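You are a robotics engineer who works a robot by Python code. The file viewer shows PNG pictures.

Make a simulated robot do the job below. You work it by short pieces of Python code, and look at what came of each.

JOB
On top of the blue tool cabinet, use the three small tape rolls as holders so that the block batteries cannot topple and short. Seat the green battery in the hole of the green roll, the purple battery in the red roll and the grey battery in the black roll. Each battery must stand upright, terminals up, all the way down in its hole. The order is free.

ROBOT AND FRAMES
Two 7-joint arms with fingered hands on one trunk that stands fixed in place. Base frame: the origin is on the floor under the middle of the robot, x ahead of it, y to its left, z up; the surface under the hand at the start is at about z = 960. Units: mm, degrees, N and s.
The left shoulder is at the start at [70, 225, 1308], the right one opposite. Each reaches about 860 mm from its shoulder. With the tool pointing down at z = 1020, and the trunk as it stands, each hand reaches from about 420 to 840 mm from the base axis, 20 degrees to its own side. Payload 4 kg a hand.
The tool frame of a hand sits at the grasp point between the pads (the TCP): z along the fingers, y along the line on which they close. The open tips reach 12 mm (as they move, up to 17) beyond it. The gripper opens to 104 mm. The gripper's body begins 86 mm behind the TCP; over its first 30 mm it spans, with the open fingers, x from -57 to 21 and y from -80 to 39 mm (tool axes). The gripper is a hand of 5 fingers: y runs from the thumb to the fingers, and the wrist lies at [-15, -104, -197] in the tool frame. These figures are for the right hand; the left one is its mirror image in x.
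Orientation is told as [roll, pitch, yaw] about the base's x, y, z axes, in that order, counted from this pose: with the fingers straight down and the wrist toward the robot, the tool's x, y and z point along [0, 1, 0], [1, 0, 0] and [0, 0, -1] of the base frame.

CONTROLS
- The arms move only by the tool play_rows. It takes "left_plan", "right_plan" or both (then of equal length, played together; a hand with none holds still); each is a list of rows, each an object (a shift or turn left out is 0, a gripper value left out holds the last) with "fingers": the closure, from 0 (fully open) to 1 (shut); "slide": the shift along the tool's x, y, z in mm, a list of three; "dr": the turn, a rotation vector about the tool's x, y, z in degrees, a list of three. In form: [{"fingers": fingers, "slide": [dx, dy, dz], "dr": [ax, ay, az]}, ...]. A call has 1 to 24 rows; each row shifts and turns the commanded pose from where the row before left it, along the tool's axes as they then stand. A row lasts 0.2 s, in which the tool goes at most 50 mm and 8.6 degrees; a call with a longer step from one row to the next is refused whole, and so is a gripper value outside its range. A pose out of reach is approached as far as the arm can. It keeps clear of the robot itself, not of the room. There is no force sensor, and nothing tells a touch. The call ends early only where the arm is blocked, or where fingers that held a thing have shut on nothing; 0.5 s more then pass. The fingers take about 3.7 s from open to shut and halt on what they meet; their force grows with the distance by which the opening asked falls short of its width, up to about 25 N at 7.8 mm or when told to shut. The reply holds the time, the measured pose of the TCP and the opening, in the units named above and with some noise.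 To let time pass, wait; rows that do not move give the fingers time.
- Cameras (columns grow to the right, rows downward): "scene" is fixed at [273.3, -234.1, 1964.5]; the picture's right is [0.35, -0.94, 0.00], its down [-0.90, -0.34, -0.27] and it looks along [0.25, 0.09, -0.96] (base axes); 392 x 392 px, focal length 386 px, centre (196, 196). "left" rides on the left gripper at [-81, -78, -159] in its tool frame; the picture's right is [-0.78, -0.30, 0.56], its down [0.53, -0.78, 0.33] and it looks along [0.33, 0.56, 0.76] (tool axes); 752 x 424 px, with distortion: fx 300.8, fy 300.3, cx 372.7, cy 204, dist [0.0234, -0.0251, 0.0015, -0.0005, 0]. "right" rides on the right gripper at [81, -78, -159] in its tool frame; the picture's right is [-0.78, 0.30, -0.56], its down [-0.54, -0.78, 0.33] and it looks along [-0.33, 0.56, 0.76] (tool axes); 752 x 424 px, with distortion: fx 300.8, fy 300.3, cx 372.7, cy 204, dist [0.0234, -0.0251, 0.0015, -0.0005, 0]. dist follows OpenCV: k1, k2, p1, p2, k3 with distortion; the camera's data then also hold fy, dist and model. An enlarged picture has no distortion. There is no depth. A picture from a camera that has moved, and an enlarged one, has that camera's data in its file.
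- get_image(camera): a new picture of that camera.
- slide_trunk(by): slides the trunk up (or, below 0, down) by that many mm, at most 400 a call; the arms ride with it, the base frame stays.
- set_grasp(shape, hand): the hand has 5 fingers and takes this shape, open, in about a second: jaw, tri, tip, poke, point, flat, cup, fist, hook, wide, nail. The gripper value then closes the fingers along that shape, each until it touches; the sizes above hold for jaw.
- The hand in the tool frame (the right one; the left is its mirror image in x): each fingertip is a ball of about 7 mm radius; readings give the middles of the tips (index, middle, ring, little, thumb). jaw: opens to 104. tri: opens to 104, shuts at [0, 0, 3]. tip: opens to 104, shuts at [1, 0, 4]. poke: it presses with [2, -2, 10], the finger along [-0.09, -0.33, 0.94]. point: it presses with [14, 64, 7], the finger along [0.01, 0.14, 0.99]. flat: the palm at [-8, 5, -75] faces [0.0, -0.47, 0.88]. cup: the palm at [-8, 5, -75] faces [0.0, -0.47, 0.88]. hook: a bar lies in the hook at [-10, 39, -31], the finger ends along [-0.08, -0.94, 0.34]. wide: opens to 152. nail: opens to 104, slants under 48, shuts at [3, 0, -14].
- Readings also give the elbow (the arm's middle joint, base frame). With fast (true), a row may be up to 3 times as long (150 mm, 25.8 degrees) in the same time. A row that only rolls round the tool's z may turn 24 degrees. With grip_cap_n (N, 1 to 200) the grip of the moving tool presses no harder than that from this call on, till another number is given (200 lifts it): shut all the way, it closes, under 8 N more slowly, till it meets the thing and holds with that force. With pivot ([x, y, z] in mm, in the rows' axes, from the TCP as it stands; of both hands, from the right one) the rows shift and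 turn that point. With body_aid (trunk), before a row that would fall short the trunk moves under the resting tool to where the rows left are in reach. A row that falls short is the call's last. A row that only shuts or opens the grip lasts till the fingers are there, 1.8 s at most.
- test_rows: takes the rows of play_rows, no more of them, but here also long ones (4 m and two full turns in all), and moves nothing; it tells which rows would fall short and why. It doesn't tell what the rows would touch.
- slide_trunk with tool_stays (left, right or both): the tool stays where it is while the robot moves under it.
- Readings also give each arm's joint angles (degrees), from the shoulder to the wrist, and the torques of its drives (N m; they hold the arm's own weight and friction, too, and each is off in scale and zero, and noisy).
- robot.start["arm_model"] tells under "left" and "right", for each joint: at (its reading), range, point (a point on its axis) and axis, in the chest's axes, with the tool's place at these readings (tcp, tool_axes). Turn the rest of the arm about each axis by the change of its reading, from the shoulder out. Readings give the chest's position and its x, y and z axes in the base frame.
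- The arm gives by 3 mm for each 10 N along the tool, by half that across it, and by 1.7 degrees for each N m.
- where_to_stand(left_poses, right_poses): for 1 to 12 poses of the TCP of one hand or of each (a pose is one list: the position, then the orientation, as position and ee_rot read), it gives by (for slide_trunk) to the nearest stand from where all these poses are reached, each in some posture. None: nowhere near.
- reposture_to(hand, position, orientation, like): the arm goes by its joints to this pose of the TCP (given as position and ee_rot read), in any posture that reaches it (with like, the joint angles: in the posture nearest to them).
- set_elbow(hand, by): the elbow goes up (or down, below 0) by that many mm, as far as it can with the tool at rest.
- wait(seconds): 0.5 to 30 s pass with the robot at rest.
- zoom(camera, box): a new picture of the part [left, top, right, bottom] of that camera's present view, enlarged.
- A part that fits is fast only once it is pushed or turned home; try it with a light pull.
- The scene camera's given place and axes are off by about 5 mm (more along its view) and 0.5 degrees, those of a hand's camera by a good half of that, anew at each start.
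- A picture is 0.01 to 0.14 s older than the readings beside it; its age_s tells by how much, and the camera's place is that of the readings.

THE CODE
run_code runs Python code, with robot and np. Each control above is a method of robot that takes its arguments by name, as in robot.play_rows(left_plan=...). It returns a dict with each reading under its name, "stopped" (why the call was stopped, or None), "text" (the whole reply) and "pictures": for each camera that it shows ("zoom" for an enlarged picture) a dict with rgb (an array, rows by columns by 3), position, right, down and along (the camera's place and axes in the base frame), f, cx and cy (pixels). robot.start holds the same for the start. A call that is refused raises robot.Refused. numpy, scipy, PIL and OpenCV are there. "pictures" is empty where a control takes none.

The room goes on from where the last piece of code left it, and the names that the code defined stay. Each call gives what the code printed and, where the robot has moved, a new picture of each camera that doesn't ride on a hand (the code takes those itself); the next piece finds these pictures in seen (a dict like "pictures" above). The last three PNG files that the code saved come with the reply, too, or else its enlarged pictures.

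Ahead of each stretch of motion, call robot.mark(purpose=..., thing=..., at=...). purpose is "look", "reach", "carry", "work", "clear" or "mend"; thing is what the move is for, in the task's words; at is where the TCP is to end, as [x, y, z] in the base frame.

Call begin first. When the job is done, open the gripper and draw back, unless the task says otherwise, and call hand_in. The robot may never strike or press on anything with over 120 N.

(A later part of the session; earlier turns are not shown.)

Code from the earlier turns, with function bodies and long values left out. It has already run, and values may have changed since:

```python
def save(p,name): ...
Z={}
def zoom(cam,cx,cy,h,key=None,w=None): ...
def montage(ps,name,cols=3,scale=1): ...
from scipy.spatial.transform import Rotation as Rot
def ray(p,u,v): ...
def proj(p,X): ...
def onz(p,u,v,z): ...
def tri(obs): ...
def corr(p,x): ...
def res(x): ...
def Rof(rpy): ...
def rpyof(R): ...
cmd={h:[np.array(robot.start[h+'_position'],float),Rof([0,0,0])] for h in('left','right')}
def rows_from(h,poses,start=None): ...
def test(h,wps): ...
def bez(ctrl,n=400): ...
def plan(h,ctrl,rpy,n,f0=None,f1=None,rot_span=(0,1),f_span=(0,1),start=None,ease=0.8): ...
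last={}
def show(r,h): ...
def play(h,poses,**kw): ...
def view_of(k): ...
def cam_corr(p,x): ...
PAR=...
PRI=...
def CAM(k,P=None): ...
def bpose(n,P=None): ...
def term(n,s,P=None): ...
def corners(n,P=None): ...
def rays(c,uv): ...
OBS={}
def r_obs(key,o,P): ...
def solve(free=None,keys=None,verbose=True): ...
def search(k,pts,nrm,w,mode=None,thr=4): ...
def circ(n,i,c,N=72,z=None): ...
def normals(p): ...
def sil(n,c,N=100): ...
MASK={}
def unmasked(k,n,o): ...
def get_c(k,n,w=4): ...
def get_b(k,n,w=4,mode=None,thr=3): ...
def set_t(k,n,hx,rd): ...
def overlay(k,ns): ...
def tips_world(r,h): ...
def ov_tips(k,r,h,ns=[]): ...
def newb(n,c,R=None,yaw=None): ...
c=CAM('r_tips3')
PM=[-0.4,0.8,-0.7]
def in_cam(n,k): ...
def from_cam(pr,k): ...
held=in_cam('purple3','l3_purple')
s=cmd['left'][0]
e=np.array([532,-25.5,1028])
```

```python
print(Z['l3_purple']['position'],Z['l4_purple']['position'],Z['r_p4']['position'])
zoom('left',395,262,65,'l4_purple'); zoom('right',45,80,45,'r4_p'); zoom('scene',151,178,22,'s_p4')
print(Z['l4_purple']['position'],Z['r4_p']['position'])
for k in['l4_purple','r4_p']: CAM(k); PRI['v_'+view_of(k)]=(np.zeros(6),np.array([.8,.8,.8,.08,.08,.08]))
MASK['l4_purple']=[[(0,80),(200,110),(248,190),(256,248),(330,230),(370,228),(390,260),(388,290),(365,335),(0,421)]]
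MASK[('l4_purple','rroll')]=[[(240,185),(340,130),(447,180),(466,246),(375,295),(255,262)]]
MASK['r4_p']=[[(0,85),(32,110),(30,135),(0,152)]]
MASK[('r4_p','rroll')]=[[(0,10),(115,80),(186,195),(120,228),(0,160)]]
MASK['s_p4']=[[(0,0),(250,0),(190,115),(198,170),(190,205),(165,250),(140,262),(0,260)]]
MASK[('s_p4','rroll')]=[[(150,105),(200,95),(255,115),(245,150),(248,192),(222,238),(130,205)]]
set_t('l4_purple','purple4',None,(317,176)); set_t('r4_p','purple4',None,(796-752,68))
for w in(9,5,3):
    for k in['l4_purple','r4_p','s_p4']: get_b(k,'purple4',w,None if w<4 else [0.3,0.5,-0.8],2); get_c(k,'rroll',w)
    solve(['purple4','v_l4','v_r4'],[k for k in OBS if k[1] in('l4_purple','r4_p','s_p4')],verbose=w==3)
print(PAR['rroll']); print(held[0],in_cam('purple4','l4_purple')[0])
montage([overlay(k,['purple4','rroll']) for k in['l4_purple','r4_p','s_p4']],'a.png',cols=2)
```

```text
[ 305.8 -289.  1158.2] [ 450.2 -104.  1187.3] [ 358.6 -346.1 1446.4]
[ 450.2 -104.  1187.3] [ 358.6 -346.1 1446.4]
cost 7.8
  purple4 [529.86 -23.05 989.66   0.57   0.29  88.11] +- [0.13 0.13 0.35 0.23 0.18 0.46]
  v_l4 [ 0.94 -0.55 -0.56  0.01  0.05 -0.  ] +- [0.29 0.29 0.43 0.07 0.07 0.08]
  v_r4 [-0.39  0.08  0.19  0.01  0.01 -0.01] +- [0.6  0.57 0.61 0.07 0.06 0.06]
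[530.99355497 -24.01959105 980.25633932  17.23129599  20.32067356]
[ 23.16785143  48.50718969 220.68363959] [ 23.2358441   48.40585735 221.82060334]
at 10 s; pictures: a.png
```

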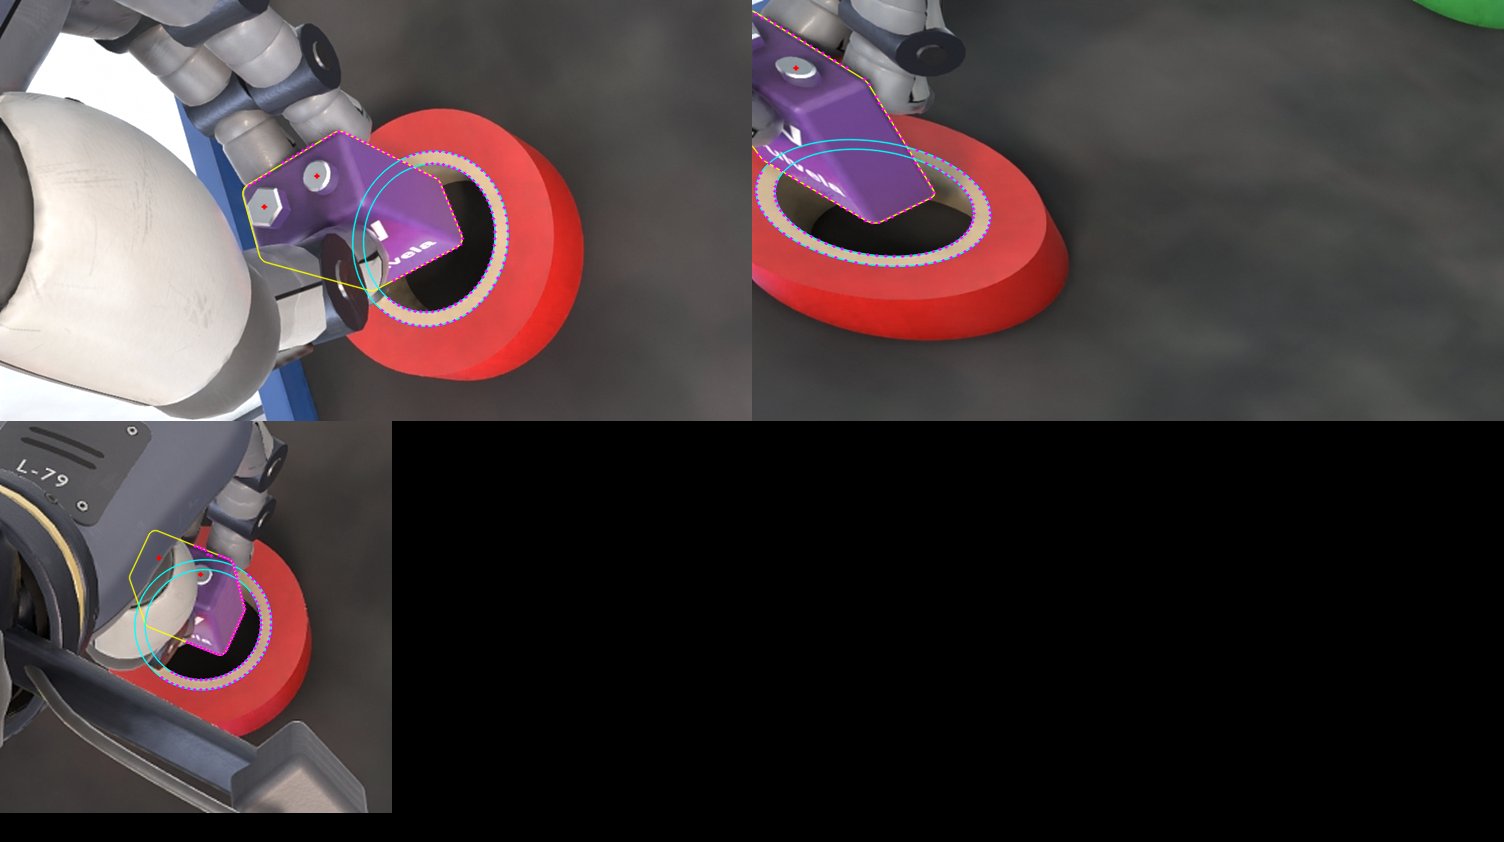

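```python
s=cmd['left'][0]; Rr=cmd['left'][1]; d=np.array([1.1,-1.0,0])
r=play('left',[(s+d*k+[0,0,-z],Rr,None) for k,z in[(0.8,2),(1,6),(1,11),(1,17),(1,23),(1,27),(1,28.8)]])
held=in_cam('purple4','l4_purple')
zoom('left',395,262,65,'l5_purple'); zoom('right',45,80,45,'r5_p'); zoom('scene',151,178,22,'s_p5')
newb('purple5',*from_cam(held,'l5_purple')); print(PAR['purple5'])
montage([overlay(k,['purple5','rroll']) for k in['l5_purple','r5_p','s_p5']],'a.png',cols=2)
```

```text
rows 7 max step 6.0 0.0
stopped: None clock 12.1
  position [533.3, -24.7, 999.4]
  ee_rot [0.3, -0.2, -1.0]
  opening 12.4
  fingertips [[-8.1, 13.2, 3.7], [8.2, 13.8, 3.1], [25.5, -3.6, -65.0], [37.4, -5.6, -69.4], [-1.3, -14.1, 2.5]]
  joint angles [73.3, 16.1, -90.5, 100.2, 36.1, -84.6, 85.9]
  joint torques [18.0, -0.53, 6.5, 1.0, -0.7, 0.2, 0.04]
  elbow [375.9, 295.9, 1213.0]
  chest [0.2, -1.8, 1306.4]  cmd [533.1 -26.5 999.2] [ 0.  -0.2 -1. ]
[532.85866014 -23.84137599 959.73223651   0.58601609   0.26812084  88.21885546]
at 12 s; pictures: scene, a.png
```

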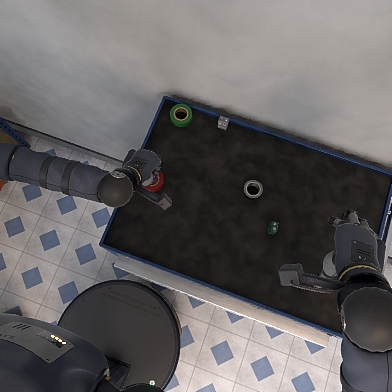

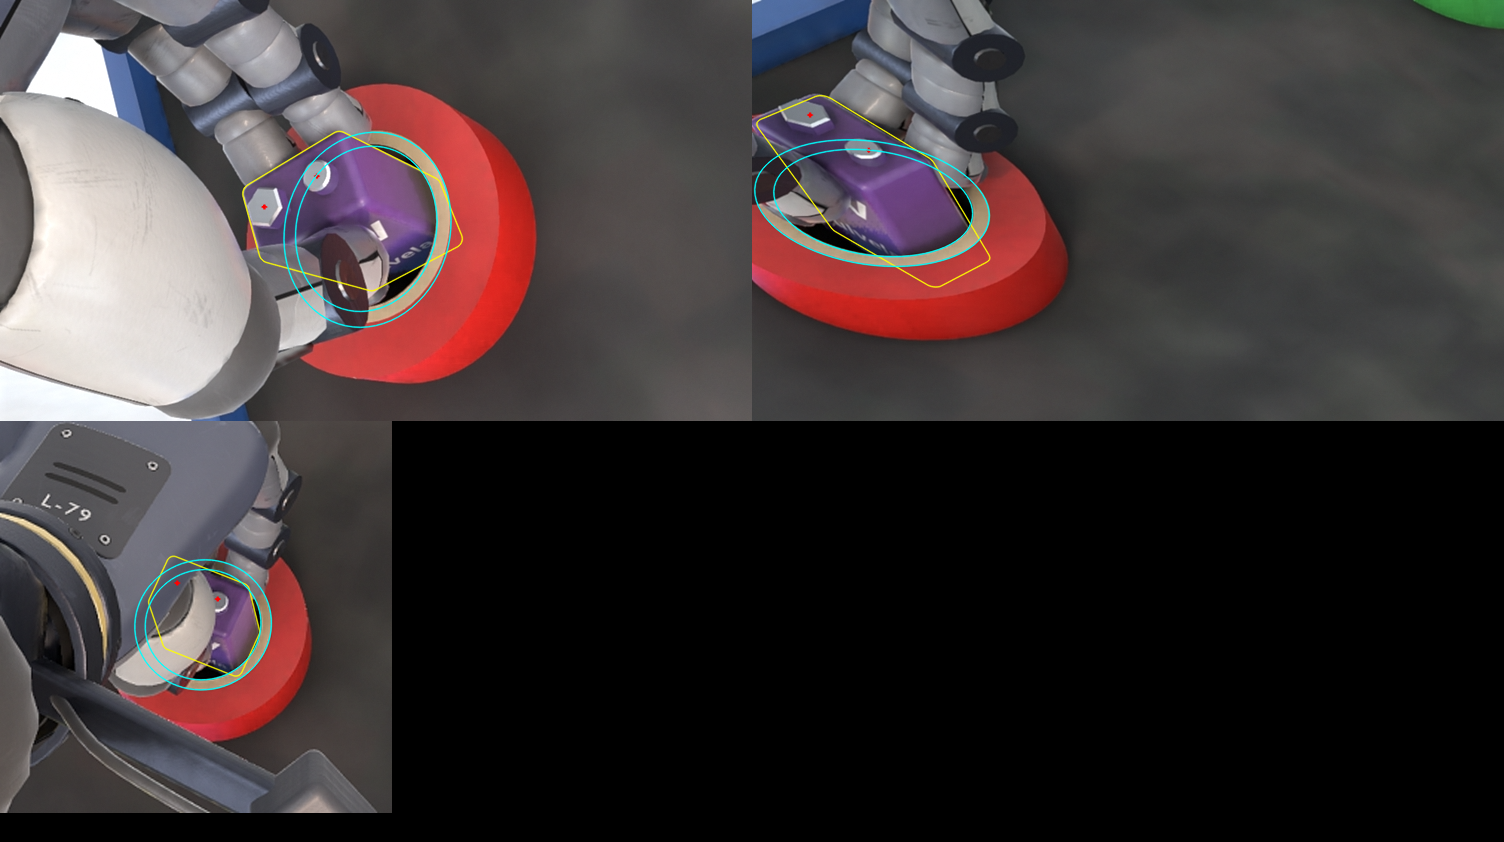

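```python
robot.mark(purpose='clear',thing='purple battery',at=[570,230,1130])
s=cmd['left'][0]; Rr=cmd['left'][1]
ps=[(s,Rr,0.66),(s+[0,0,6],Rr,0.64),(s+[0,0,20],Rr,0.6),(s+[0,0,40],Rr,0.6)]
C=bez([s+[0,0,40],s+[0,0,110],[570,230,1130]]); sl=np.r_[0,np.cumsum(np.linalg.norm(np.diff(C,axis=0),axis=1))]; sl/=sl[-1]
for u in [0.09,0.21,0.35,0.5,0.65,0.78,0.89,0.96,1]:
    ps.append((np.array([np.interp(u,sl,C[:,k]) for k in range(3)]),Rof([0,0,-1-39*u]),0.6))
r=play('left',ps)
r=robot.get_image(camera='left'); save(r['pictures']['left'],'left.png')
zoom('right',45,80,45,'r6_p'); zoom('scene',151,178,22,'s_p6')
montage([Z['r6_p'],Z['s_p6']],'a.png',cols=2)
def onx(c,u,v,x): o,d=ray(c,u,v); return o+d*(x-o[0])/d[0]
for k,(b,tf,tb) in {'l_wall':((499,132),(490,114),(485,105)),'s_wall':((260,225),(266,206),(268,199))}.items():
    c=CAM(k); B=onz(c,*b,0); T=onx(c,*tf,B[0]); W=onz(c,*tb,T[2]); print(k,B.round(),T.round(),W.round())
```

```text
rows 13 max step 43.5 5.9
stopped: None clock 16.2
  position [569.8, 231.1, 1132.7]
  ee_rot [0.0, -0.4, -40.0]
  opening 41.2
  fingertips [[-7.9, 27.6, 4.0], [8.0, 28.0, 3.8], [25.1, -6.5, -55.9], [37.4, -8.5, -62.7], [0.3, -28.8, 2.9]]
  joint angles [81.3, 59.1, -75.1, 101.4, 86.0, -60.9, 1.7]
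  joint torques [15.55, 0.63, 6.99, -0.54, 0.11, 0.82, 0.01]
  elbow [255.2, 498.1, 1287.0]
  chest [-0.1, -0.6, 1308.9]  cmd [ 570.  230. 1130.] [  0.   0. -40.]
l_wall [787. 248.   0.] [787. 226. 109.] [797. 226. 109.]
s_wall [786. 451.   0.] [786. 418. 103.] [796. 419. 103.]
at 16 s; pictures: scene, left.png, a.png
```

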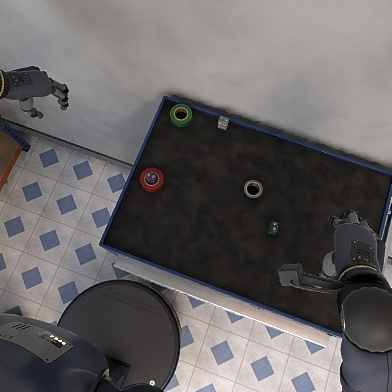

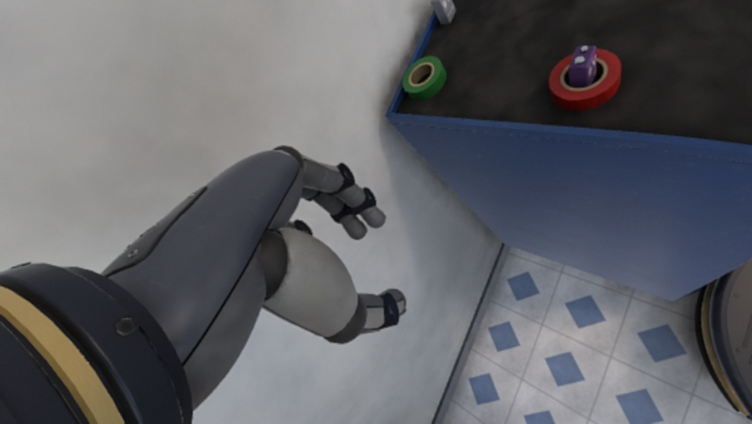

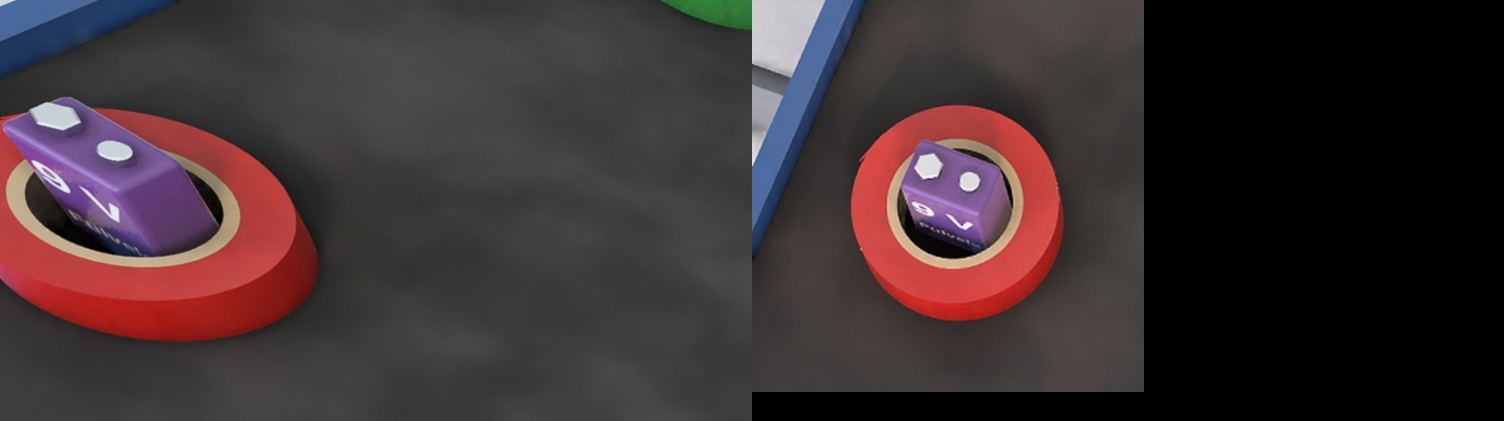

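```python
def lean(yaw,a): return rpyof(Rot.from_euler('y',-a,degrees=True).as_matrix()@Rof([0,0,yaw]))
Lg=lean(90.6,30); print(Lg,Rof(Lg).round(2))
test('right',[[516,-365,1045,0,0,12.4],[516,-365,1000,0,0,12.4],[516,-365,1060,0,0,12.4],[735,-29,1040,0,0,12.4],[735,-29,1000,0,0,12.4],[725,-29,1050,0,0,12.4],[725,-149,1045,*Lg],[748,-149,1002,*Lg],[735,-149,1045,*Lg],[595,-285,1045,*Lg],[595,-285,1002,*Lg]])
robot.mark(purpose='reach',thing='green battery',at=[516,-365,1000])
r=robot.set_grasp(shape='tip',hand='right'); show(r,'right')
r=play('right',plan('right',[[516,-365,1170],[516,-365,1035]],[0,0,12.4],11,0,0.52))
r=robot.get_image(camera='right'); save(r['pictures']['right'],'right.png')
```

```text
[-29.99863964   0.29999589  90.51961999] [[-0.87 -0.01  0.5 ]
 [-0.01  1.    0.  ]
 [-0.5  -0.01 -0.87]]
every row is in reach
right fingertips at the last pose, as now bent (base frame): [[590.0, -227.0, 996.0], [605.0, -225.0, 1003.0], [618.0, -225.0, 1015.0], [621.0, -227.0, 1039.0], [596.0, -343.0, 1000.0]]
stopped: None clock 17.1
  position [436.3, -427.9, 1287.1]
  ee_rot [0.0, 0.0, 0.0]
  opening 103.5
  fingertips [[0.5, 58.3, 3.1], [-8.8, -3.0, -45.7], [-24.6, -7.1, -52.8], [-35.5, -8.8, -56.9], [-0.1, -58.4, 1.4]]
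  joint angles [45.0, 84.2, -7.2, 114.0, 85.1, -93.1, 24.6]
  joint torques [10.01, 13.55, 6.66, -0.02, -0.2, 0.85, -0.03]
  elbow [108.7, -550.6, 1297.8]
  chest [-0.2, -0.6, 1308.9]  cmd [ 436.4 -427.9 1287.1] [0. 0. 0.]
rows 11 max step 36.7 1.6
stopped: None clock 19.8
  position [517.3, -365.1, 1034.0]
  ee_rot [0.1, 0.1, 12.2]
  opening 53.1
  fingertips [[-0.2, 32.4, 4.0], [-9.0, -3.8, -47.3], [-25.0, -6.2, -54.6], [-36.1, -8.1, -60.9], [-0.1, -34.0, 2.4]]
  joint angles [22.0, 67.7, -22.2, 110.5, 60.9, -62.8, 17.1]
  joint torques [12.73, 16.33, 8.03, 2.78, -0.11, 0.85, 0.01]
  elbow [137.5, -527.4, 1194.7]
  chest [0.1, -0.5, 1308.9]  cmd [ 516. -365. 1035.] [ 0.   0.  12.4]
at 20 s; pictures: scene, right.png
```

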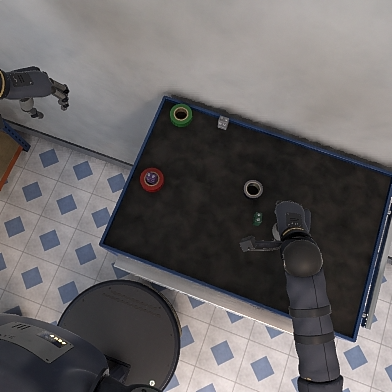

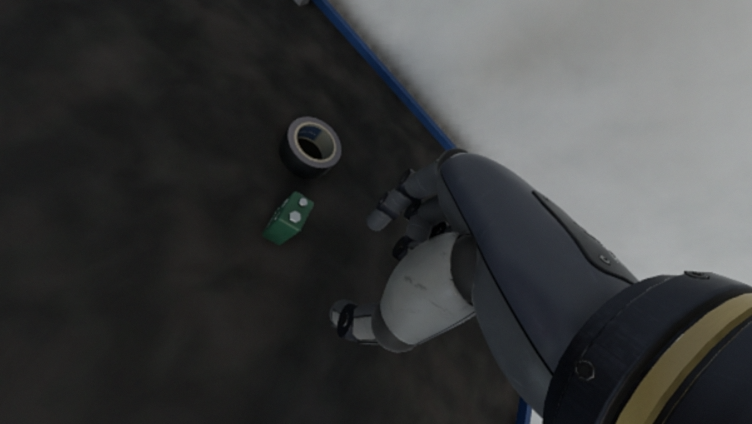

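```python
zoom('right',289,218,40,'r7_green'); zoom('right',311,146,40,'r7_kroll'); zoom('scene',258,218,20,'s_green7'); zoom('scene',253,189,20,'s_kroll7')
zoom('scene',181,115,20,'s_groll7'); zoom('scene',223,123,20,'s_grey7'); zoom('right',350,265,75,'r7_tips'); zoom('left',425,78,36,'l7_groll')
montage([overlay('r7_green',[]),overlay('r7_kroll',['kroll']),ov_tips('r7_tips',last['right'],'right'),overlay('l7_groll',['groll'])],'a.png',cols=2)
montage([overlay('s_green7',[]),overlay('s_kroll7',['kroll']),overlay('s_groll7',['groll']),overlay('s_grey7',['grey'])],'b.png',cols=2)
```

```text
at 20 s; pictures: a.png, b.png
```

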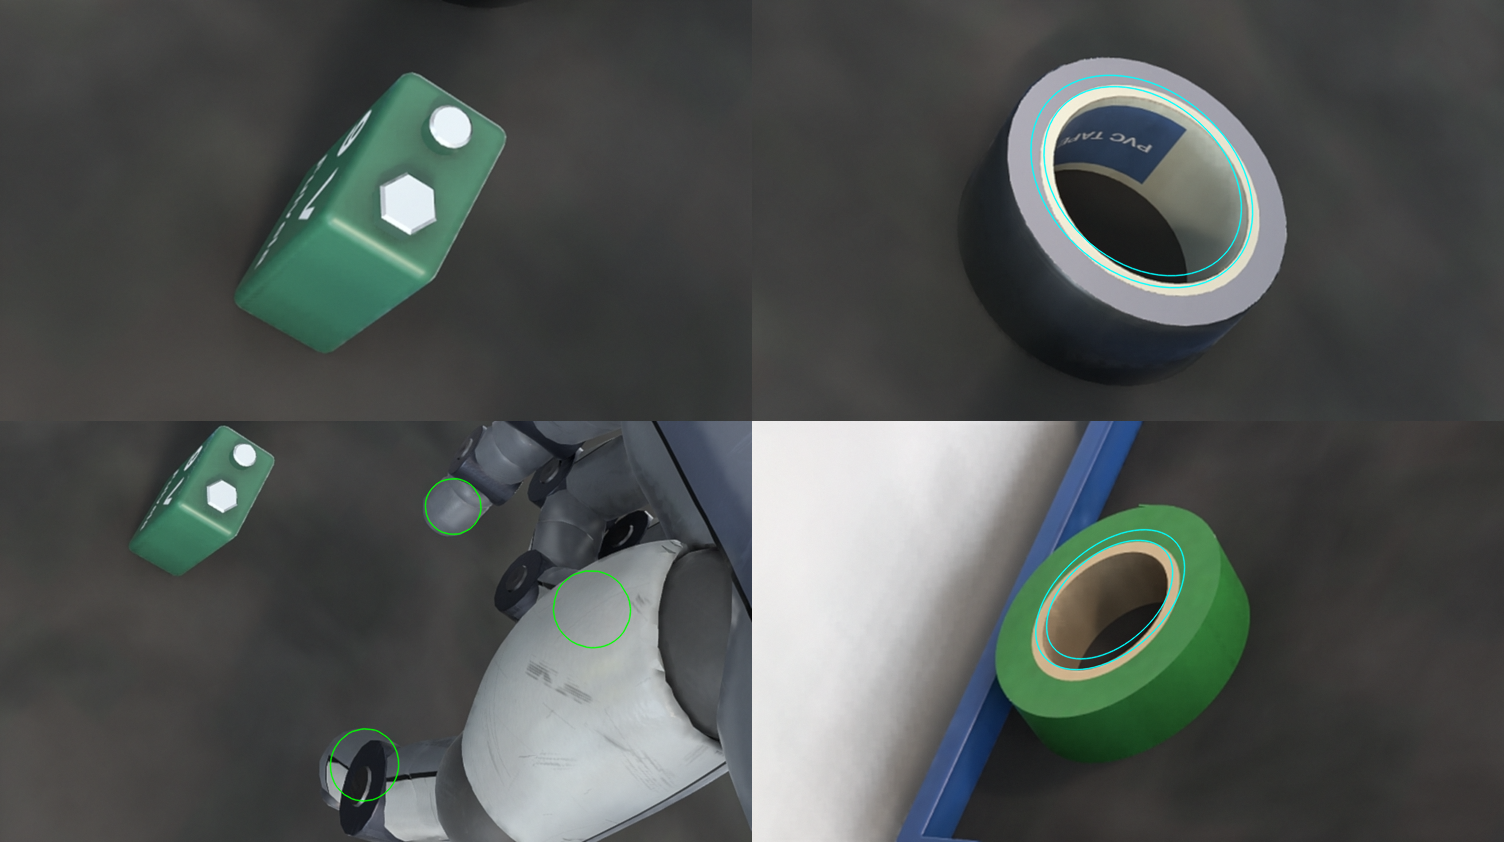

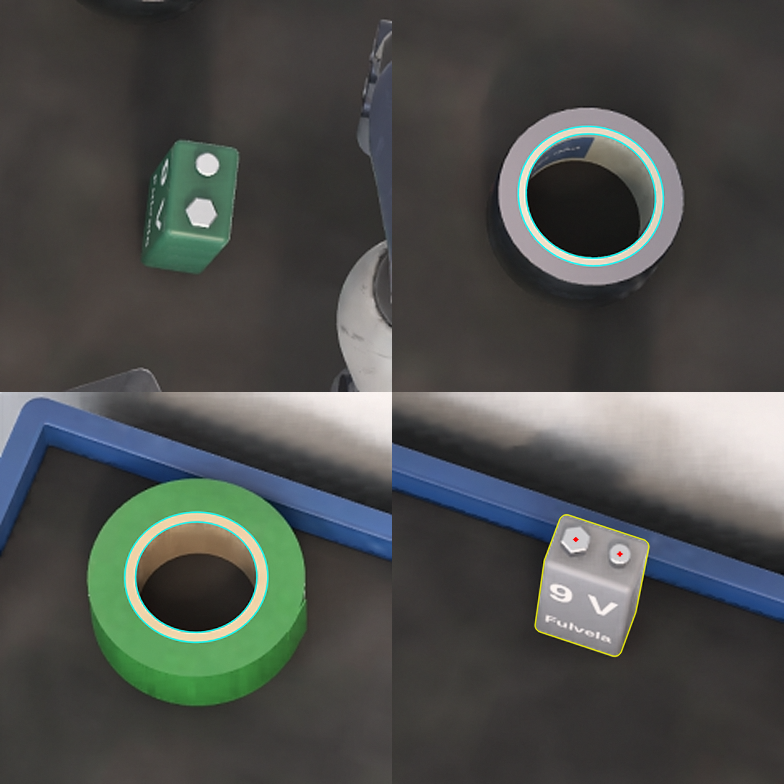

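```python
for k in['r7_green','l7_groll']: CAM(k)
for f in PRI:
    if f.startswith('v_'): PRI[f]=(np.zeros(6),np.array([.7,.7,.7,.08,.08,.08]))
h=onz(CAM('s_green7'),201,212,1008.1); q=onz(CAM('s_green7'),207,164,1008.1)
PAR['green7']=np.array([*((h+q)/2)[:2],-167.5])
set_t('s_green7','green7',(201,212),(207,164)); set_t('r7_green','green7',(409,203),(451,126))
for w in(14,6,3):
    get_c('r7_kroll','kroll',w); get_c('l7_groll','groll',w)
    if w==14:
        del OBS[('c','r7_kroll','kroll',4)]
    else: get_b('r7_green','green7',w); get_b('s_green7','green7',w)
    solve(['green7','v_r7','v_l7'],[k for k in OBS if '7' in k[1]],verbose=False)
solve()
montage([overlay('r7_green',['green7']),overlay('r7_kroll',['kroll']),ov_tips('r7_tips',last['right'],'right'),overlay('l7_groll',['groll'])],'a.png',cols=2)
```

```text
cost 74.9
  m_s [ 1.46 -0.03  3.67 -0.29  0.41  0.07] +- [1.93 1.91 2.22 0.09 0.09 0.1 ]
  m_l [-1.27  2.86 -0.7   0.07  0.11 -0.2 ] +- [1.38 1.28 1.59 0.09 0.08 0.1 ]
  m_r [ 2.07  2.44 -1.15 -0.03 -0.11  0.15] +- [1.42 1.33 1.65 0.09 0.08 0.1 ]
  z0 [960.33] +- [1.8]
  dim [26.05 17.08 44.11  2.05 46.95  6.43] +- [0.1  0.08 0.17 0.13 0.16 0.05]
  grey [ 750.18 -146.97   90.5 ] +- [1.16 1.18 0.46]
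  purple [ 385.6  -205.82   88.95] +- [1.23 1.23 0.26]
  green [ 515.48 -364.08 -167.59] +- [1.23 1.23 0.32]
  groll [736.11 -26.82 979.65  17.3   20.42] +- [1.16 1.2  1.79 0.04 0.05]
  rroll [530.88 -21.65 979.33  17.31  20.44] +- [1.18 1.2  1.8  0.04 0.05]
  kroll [ 596.52 -284.07  985.36   17.39   19.54] +- [1.17 1.18 1.79 0.05 0.05]
  v_l [-0.98 -0.2   0.14  0.03 -0.08  0.03] +- [0.55 0.55 0.47 0.07 0.07 0.06]
  v_r [-0.93 -1.67  0.1   0.01 -0.02  0.02] +- [0.54 0.52 0.53 0.07 0.06 0.06]
  v_l1 [ 0.21  0.53  0.61 -0.06  0.03 -0.05] +- [0.47 0.5  0.48 0.06 0.06 0.06]
  v_l2 [-0. -0. -0.  0. -0. -0.] +- [0.7  0.7  0.7  0.08 0.08 0.08]
  v_l3 [ 0.06  0.36 -0.29 -0.03  0.01  0.  ] +- [0.52 0.54 0.64 0.08 0.08 0.08]
  purple3 [ 383.67 -205.51  960.35    0.13    0.86   85.82] +- [1.23 1.28 2.03 0.26 0.23 0.43]
  v_l4 [ 0.38 -0.24  0.04  0.    0.02  0.  ] +- [0.45 0.45 0.53 0.07 0.07 0.08]
  purple4 [529.7  -20.75 988.86   0.6    0.32  88.09] +- [1.18 1.21 1.81 0.26 0.21 0.47]
  v_r4 [-0.56 -0.65 -0.06  0.07 -0.03  0.05] +- [0.61 0.6  0.62 0.07 0.06 0.07]
  v_l5 [ 0.  0. -0. -0.  0. -0.] +- [0.7  0.7  0.7  0.08 0.08 0.08]
  purple5 [532.86 -23.84 959.73   0.59   0.27  88.22] +- [5. 5. 5. 8. 8. 8.]
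  v_r5 [ 0.  0.  0. -0.  0.  0.] +- [0.7  0.7  0.7  0.08 0.08 0.08]
  v_r7 [ 1.65  2.51 -0.1  -0.08  0.04 -0.06] +- [0.54 0.52 0.55 0.07 0.07 0.07]
  v_l7 [ 0.23 -0.22 -0.54  0.06  0.03 -0.  ] +- [0.62 0.63 0.64 0.07 0.07 0.08]
  green7 [ 523.57 -319.18 -168.25] +- [1.2 1.2 0.3]
at 20 s; pictures: a.png
```

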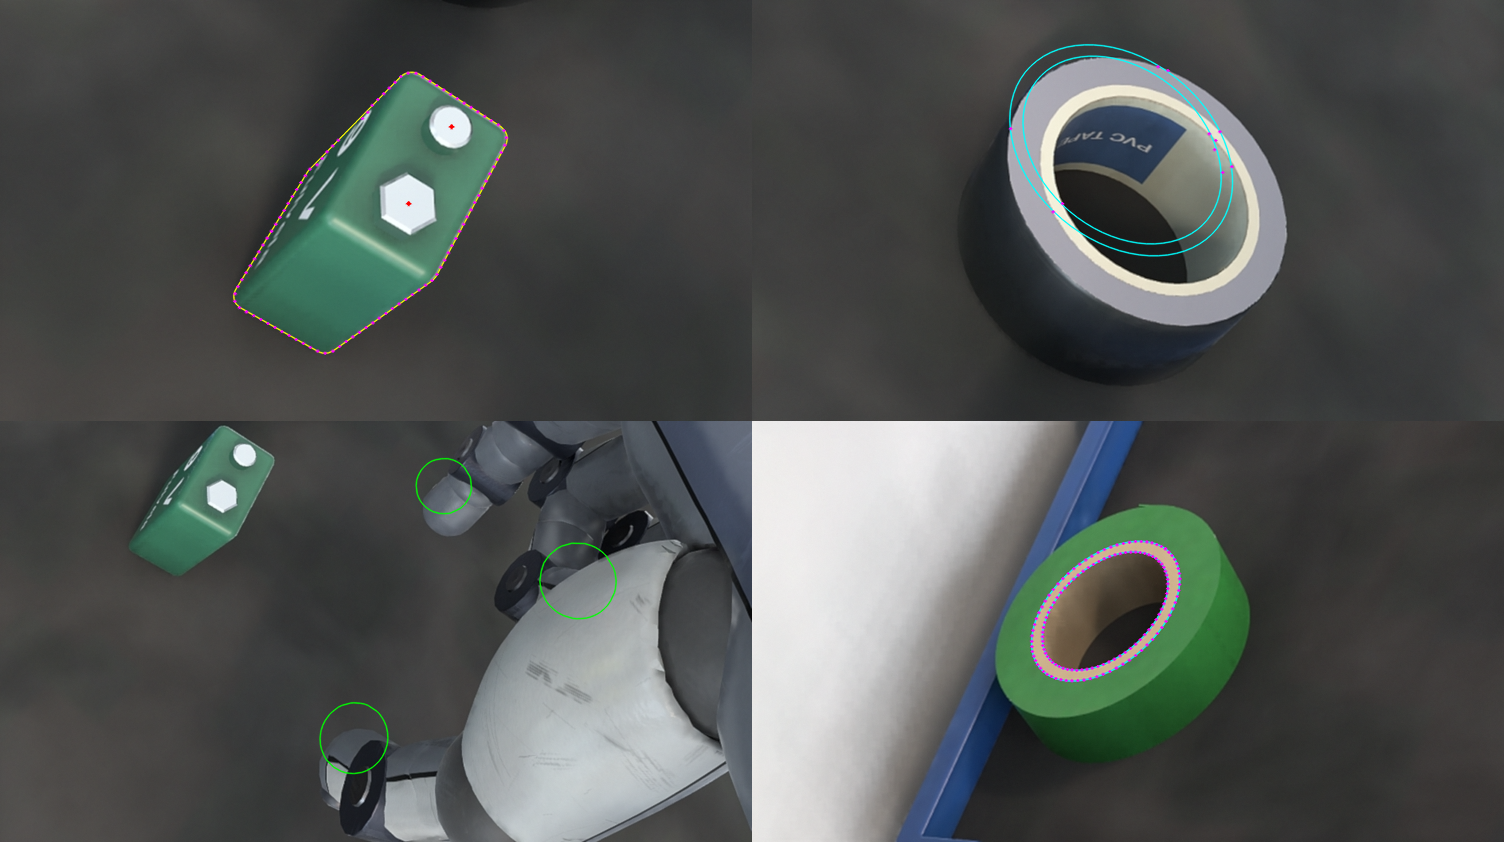

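```python
for k in [k for k in OBS if k[2]=='green7' or k[1]=='r7_kroll']: del OBS[k]
zoom('right',289,218,40,'r8_green'); zoom('right',311,146,40,'r8_kroll'); zoom('scene',258,218,20,'s_green8'); zoom('right',289,218,40,'r8_green2');zoom('right',350,265,75,'r8_tips')
for k in['r7_green','r7_kroll','r7_tips','r8_green','r8_kroll','r8_green2','s_green7','s_green8']: print(k,Z[k]['position'],Z[k]['along'],Z[k]['age_s'],Z[k]['f'],Z[k]['cx'],Z[k]['cy'])
montage([Z['r8_green'],Z['r8_green2'],Z['r8_kroll'],Z['s_green8']],'a.png',cols=2)
```

```text
r7_green [ 424.5 -302.8 1193.5] [ 0.612  -0.2084 -0.7629] 0.036 1580.6 814.2 137.1
r7_kroll [ 424.5 -302.8 1193.5] [ 0.612  -0.2084 -0.7629] 0.036 1580.6 699.1 515.0
r7_tips [ 424.5 -302.8 1193.5] [ 0.612  -0.2084 -0.7629] 0.036 846.4 439.3 39.3
r8_green [ 424.5 -302.8 1193.5] [ 0.612  -0.2084 -0.7629] 0.036 1580.6 814.2 137.1
r8_kroll [ 424.5 -302.8 1193.5] [ 0.612  -0.2084 -0.7629] 0.036 1580.6 699.1 515.0
r8_green2 [ 424.5 -302.8 1193.5] [ 0.612  -0.2084 -0.7629] 0.036 1580.6 814.2 137.1
s_green7 [ 273.3 -234.1 1964.5] [ 0.2505  0.0935 -0.9636] 0.074 3781.1 -411.6 -19.6
s_green8 [ 273.3 -234.1 1964.5] [ 0.2505  0.0935 -0.9636] 0.074 3781.1 -411.6 -19.6
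at 20 s; pictures: a.png
```

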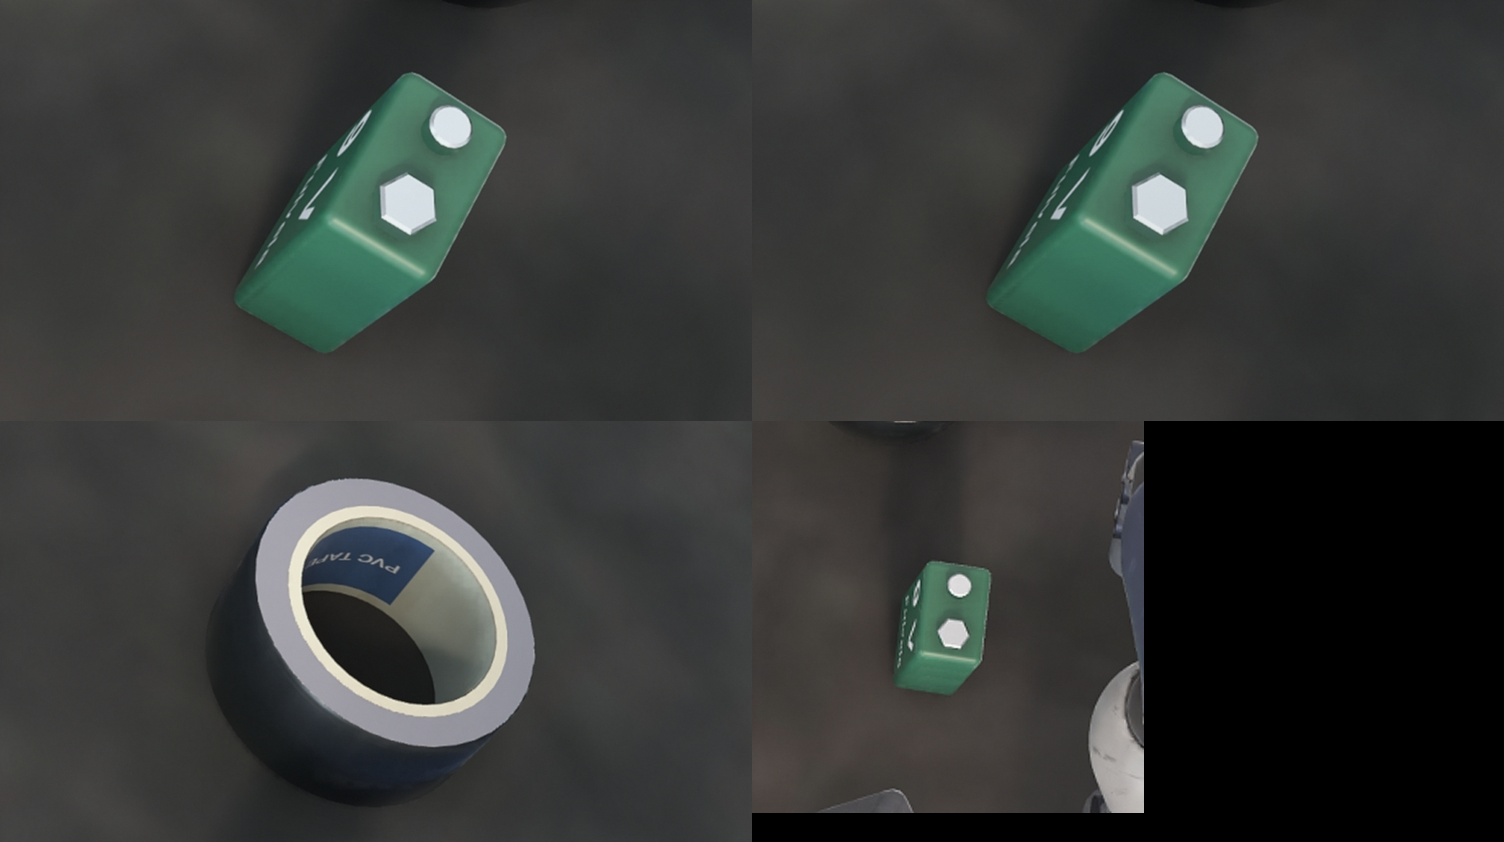

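```python
del PAR['green7']
solve(verbose=False)
def setv(k,sd=0.8): CAM(k); PRI['v_'+view_of(k)]=(np.zeros(6),np.array([sd,sd,sd,.08,.08,.08]))
setv('r8_kroll')
OBS[('c','r8_kroll','kroll',4)]=np.array([[289,160],[507,215],[368,85],[428,296]],float)
solve(['v_r8'],[k for k in OBS if k[1]=='r8_kroll'])
for w in(4,3):
    get_c('r8_kroll','kroll',w); solve(['v_r8'],[k for k in OBS if k[1]=='r8_kroll'])
solve(verbose=False)
for f in['m_s','m_l','m_r','z0','v_r','v_r8','kroll','groll','grey']: print(f,PAR[f].round(2))
zt=PAR['z0'][0]+PAR['dim'][4]
for k,a,b in[('s_green8',(201,212),(207,164)),('r8_green',(409,203),(451,126))]: print(k,onz(CAM(k),*a,zt).round(1),onz(CAM(k),*b,zt).round(1))
newb('green8',[523,-319,961],yaw=-168)
set_t('s_green8','green8',(201,212),(207,164)); set_t('r8_green','green8',(409,203),(451,126))
PRI['green8']=(PAR['green8'].copy(),np.array([50,50,50,1,1,8.]))
solve(['green8'],[k for k in OBS if k[2]=='green8'])
montage([overlay('r8_green',['green8']),overlay('r8_kroll',['kroll']),ov_tips('r8_tips',last['right'],'right'),overlay('s_green8',['green8'])],'a.png',cols=2)
```

```text
cost 3.0
  v_r8 [-0.73 -0.82 -1.    0.05 -0.03 -0.  ] +- [0.37 0.36 0.61 0.07 0.07 0.08]
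cost 3.3
  v_r8 [-0.68 -0.74 -1.18  0.05 -0.04  0.  ] +- [0.35 0.33 0.39 0.07 0.07 0.08]
cost 3.4
  v_r8 [-0.68 -0.74 -1.18  0.05 -0.03  0.  ] +- [0.35 0.33 0.4  0.07 0.07 0.08]
m_s [ 2.12 -2.67  5.53 -0.37  0.49  0.02]
m_l [-0.82  0.68  0.36  0.06  0.15 -0.27]
m_r [ 1.32 -0.95  0.14 -0.03 -0.03  0.06]
z0 [960.43]
v_r [ 0.49  0.18  0.27 -0.03  0.    0.01]
v_r8 [-0.43 -0.45 -0.65  0.03 -0.02  0.  ]
kroll [ 598.46 -285.36  985.42   17.38   19.5 ]
groll [737.51 -28.53 979.51  17.27  20.39]
grey [ 751.62 -148.45   90.63]
s_green8 [ 519.4 -321.6 1007.3] [ 531.9 -319.1 1007.3]
r8_green [ 521.  -314.1 1007.3] [ 533.5 -311.3 1007.3]
cost 477.3
  green8 [ 522.36 -313.87  968.27   -0.19    0.91 -168.51] +- [0.89 0.82 0.88 1.   0.9  0.86]
at 20 s; pictures: a.png
```

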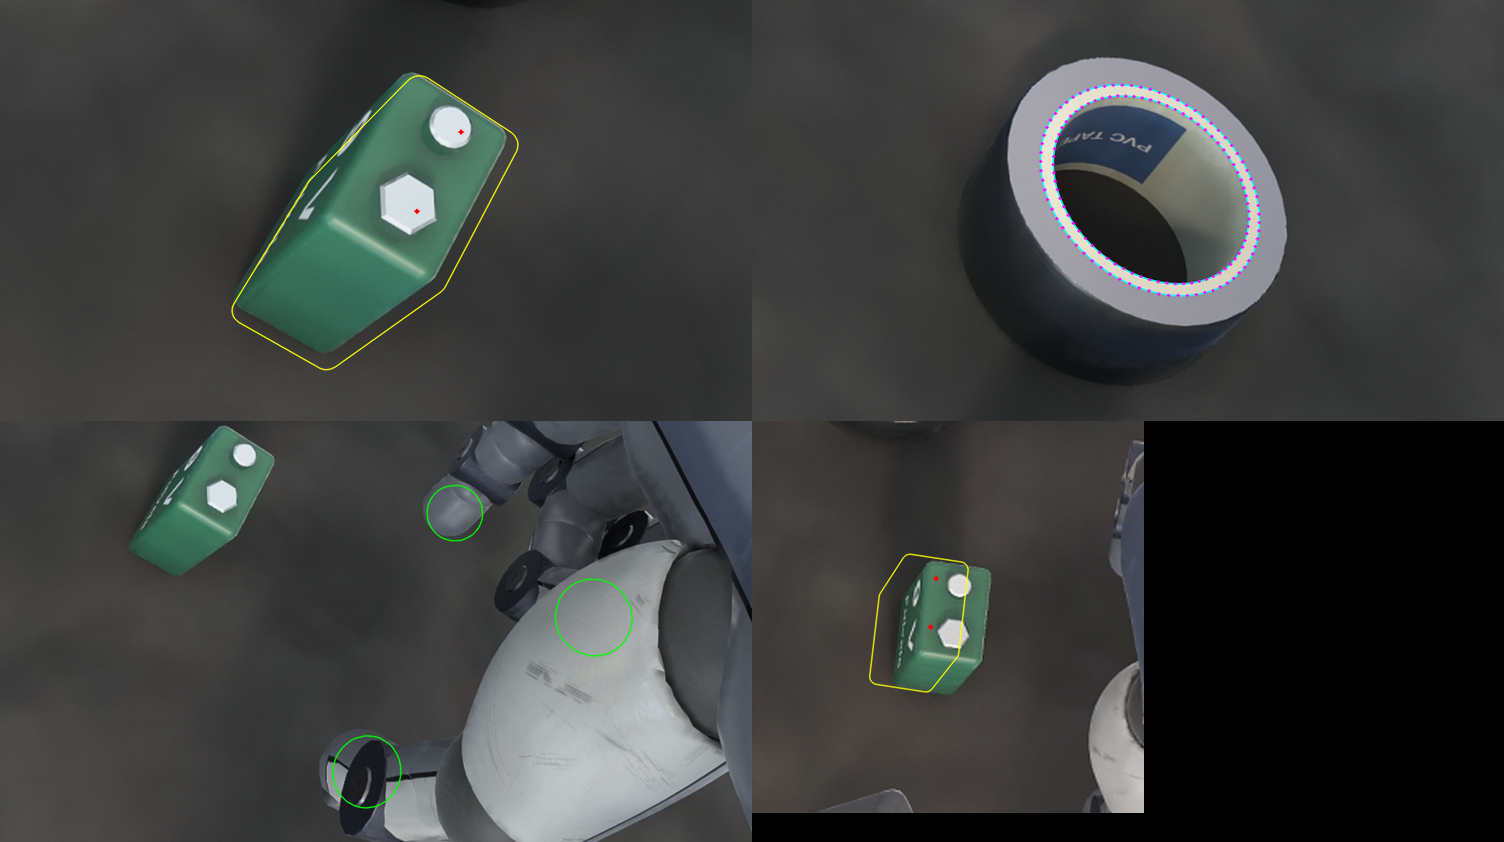

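```python
for k in [k for k in OBS if k[2]=='green8']: del OBS[k]
del PAR['green8']
r=robot.wait(seconds=1.0); last['right']=r; show(r,'right')
r=robot.get_image(camera='right'); save(r['pictures']['right'],'right.png')
zoom('right',280,215,45,'r9_green'); zoom('right',311,146,40,'r9_kroll'); zoom('scene',255,216,20,'s_green9');zoom('right',350,265,75,'r9_tips')
montage([Z['r9_green'],Z['s_green9']],'a.png',cols=2)
```

```text
stopped: None clock 20.9
  position [517.0, -365.3, 1034.4]
  ee_rot [0.1, 0.1, 12.2]
  opening 49.3
  fingertips [[-0.2, 32.4, 4.0], [-9.0, -3.8, -47.3], [-25.0, -6.2, -54.6], [-36.6, -8.4, -62.0], [0.2, -33.8, 2.7]]
  joint angles [22.0, 67.8, -22.1, 110.6, 60.8, -62.8, 17.2]
  joint torques [13.15, 15.82, 7.85, 2.55, -0.06, 0.93, -0.03]
  elbow [140.0, -528.3, 1191.1]
  chest [-0.1, -0.6, 1308.9]  cmd [ 516. -365. 1035.] [ 0.   0.  12.4]
at 21 s; pictures: scene, right.png, a.png
```

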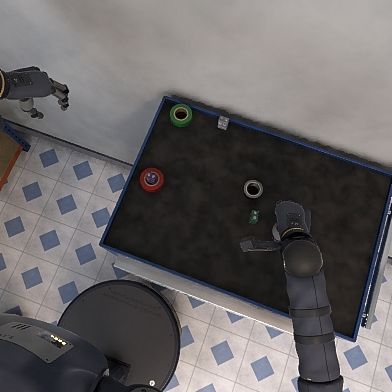

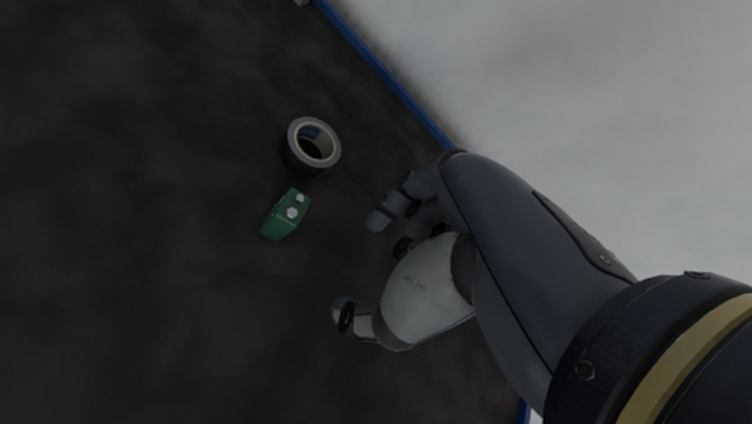

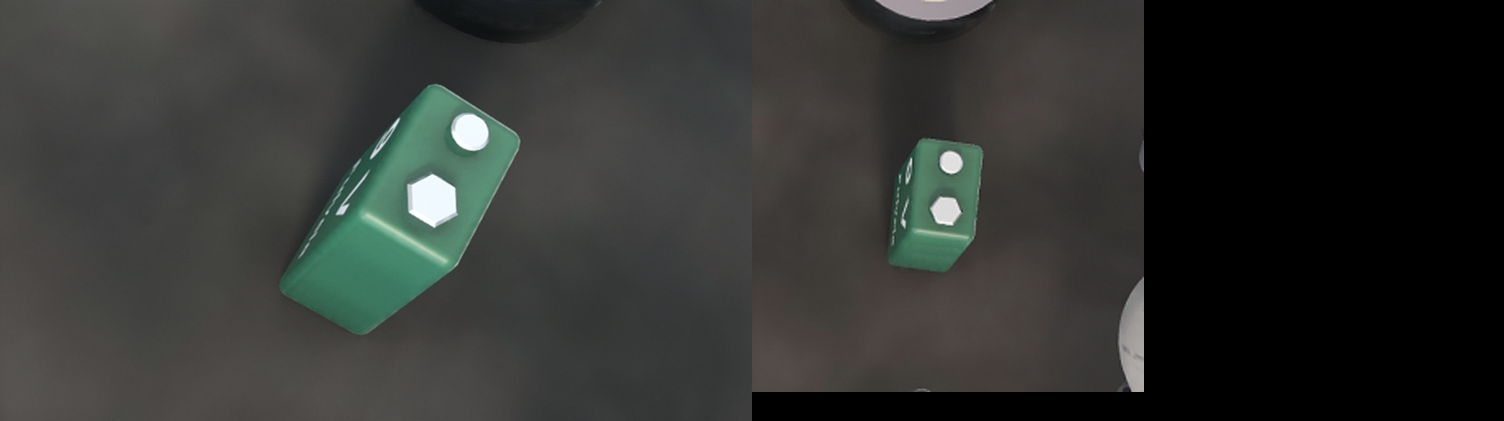

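```python
setv('r9_kroll')
OBS[('c','r9_kroll','kroll',4)]=OBS[('c','r8_kroll','kroll',4)].copy()
solve(['v_r9'],[k for k in OBS if k[1]=='r9_kroll'],verbose=False)
for w in(4,3):
    get_c('r9_kroll','kroll',w); solve(['v_r9'],[k for k in OBS if k[1]=='r9_kroll'],verbose=w==3)
T=[('s_green9',(946-752,210),(951-752,162)),('r9_green',(432,200),(470,132))]
for k,a,b in T: print(k,onz(CAM(k),*a,zt).round(1),onz(CAM(k),*b,zt).round(1))
PAR['green9']=np.array([528,-309,-168.])
for k,a,b in T: set_t(k,'green9',a,b)
solve(['green9'],[k for k in OBS if k[2]=='green9'])
for k,a,b in T: get_b(k,'green9',4)
solve(['green9','v_r9'],[k for k in OBS if '9' in k[1]])
montage([overlay('r9_green',['green9']),ov_tips('r9_tips',last['right'],'right')],'a.png',cols=2)
def cam_in_tool(k,r,h): return Rof(r[h+'_ee_rot']).T@(Z[k]['position']-r[h+'_position']),Rof(r[h+'_ee_rot']).T@(CAM(k)['position']-r[h+'_position'])
print(cam_in_tool('r9_green',last['right'],'right'))
```

```text
cost 1.8
  v_r9 [-0.45 -0.46 -0.7   0.03 -0.02  0.  ] +- [0.35 0.33 0.39 0.07 0.07 0.08]
s_green9 [ 521.5 -311.  1007.3] [ 534.  -308.3 1007.3]
r9_green [ 521.4 -311.  1007.3] [ 534.  -308.3 1007.3]
cost 0.0
  green9 [ 527.69 -309.65 -167.76] +- [0.12 0.11 0.96]
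cost 8.7
  green9 [ 527.76 -309.8  -167.79] +- [0.08 0.07 0.3 ]
  v_r9 [-0.29 -0.35 -0.78  0.05 -0.05 -0.02] +- [0.28 0.28 0.28 0.06 0.06 0.06]
(array([  80.85840679,  -77.69787353, -159.12375216]), array([  80.9674302 ,  -76.73492228, -160.61113718]))
at 21 s; pictures: a.png
```

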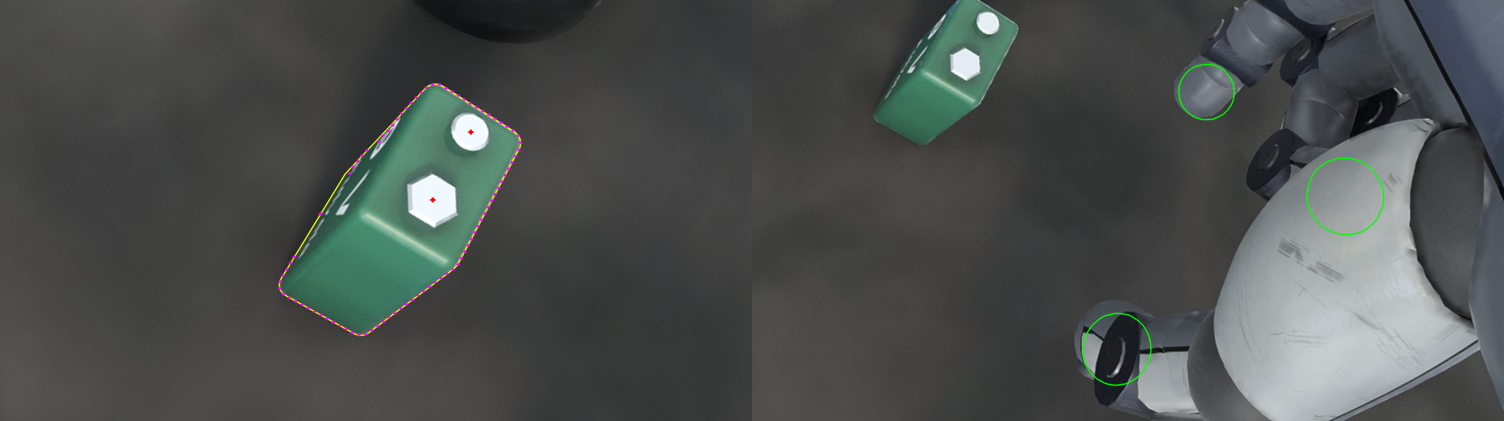

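```python
robot.mark(purpose='reach',thing='green battery',at=[528,-310,999])
e=np.array([526.9,-310.3,1000])
ps=plan('right',[e+[0,0,38],e+[0,0,38],e+[0,0,30],e],[0,0,12.4],8,0.52,0.57,f_span=(0.5,1))
print(np.array([p[0] for p in ps]).round(1))
r=play('right',ps,grip_cap_n=10)
zoom('right',370,262,60,'r10_green'); zoom('scene',255,216,20,'s_green10')
setv('r10_green')
montage([ov_tips('r10_green',r,'right',['green9']),ov_tips('s_green10',r,'right',['green9'])],'a.png',cols=2,scale=1.3)
print(tips_world(r,'right').round(1)); print(cam_in_tool('r10_green',r,'right'))
```

```text
[[ 516.9 -360.3 1035.3]
 [ 518.8 -350.7 1035.8]
 [ 521.5 -337.5 1036.4]
 [ 524.5 -322.3 1036.3]
 [ 526.7 -311.1 1028. ]
 [ 526.9 -310.3 1014.6]
 [ 526.9 -310.3 1004.8]
 [ 526.9 -310.3 1000. ]]
rows 8 max step 15.5 0.0
stopped: None clock 22.9
  position [528.0, -309.7, 999.4]
  ee_rot [0.1, 0.1, 12.2]
  opening 44.9
  fingertips [[-0.4, 28.4, 3.1], [-9.0, -3.8, -47.3], [-25.0, -6.2, -54.6], [-36.6, -8.4, -62.0], [-0.5, -29.5, 3.0]]
  joint angles [24.7, 58.2, -28.2, 111.4, 49.5, -65.8, 22.9]
  joint torques [13.59, 13.6, 7.53, 3.54, -0.23, 0.79, 0.01]
  elbow [162.4, -501.6, 1150.4]
  chest [-0.0, -0.5, 1308.9]  cmd [ 526.9 -310.3 1000. ] [ 0.   0.  12.4]
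[[ 555.8 -304.1  996.2]
 [ 526.3 -319.4 1046.7]
 [ 527.3 -335.5 1054. ]
 [ 527.7 -347.3 1061.4]
 [ 499.3 -316.4  996.5]]
(array([  79.35136608,  -80.17710698, -161.42206236]), array([  78.7898287 ,  -78.96925807, -162.36303229]))
at 23 s; pictures: scene, a.png
```

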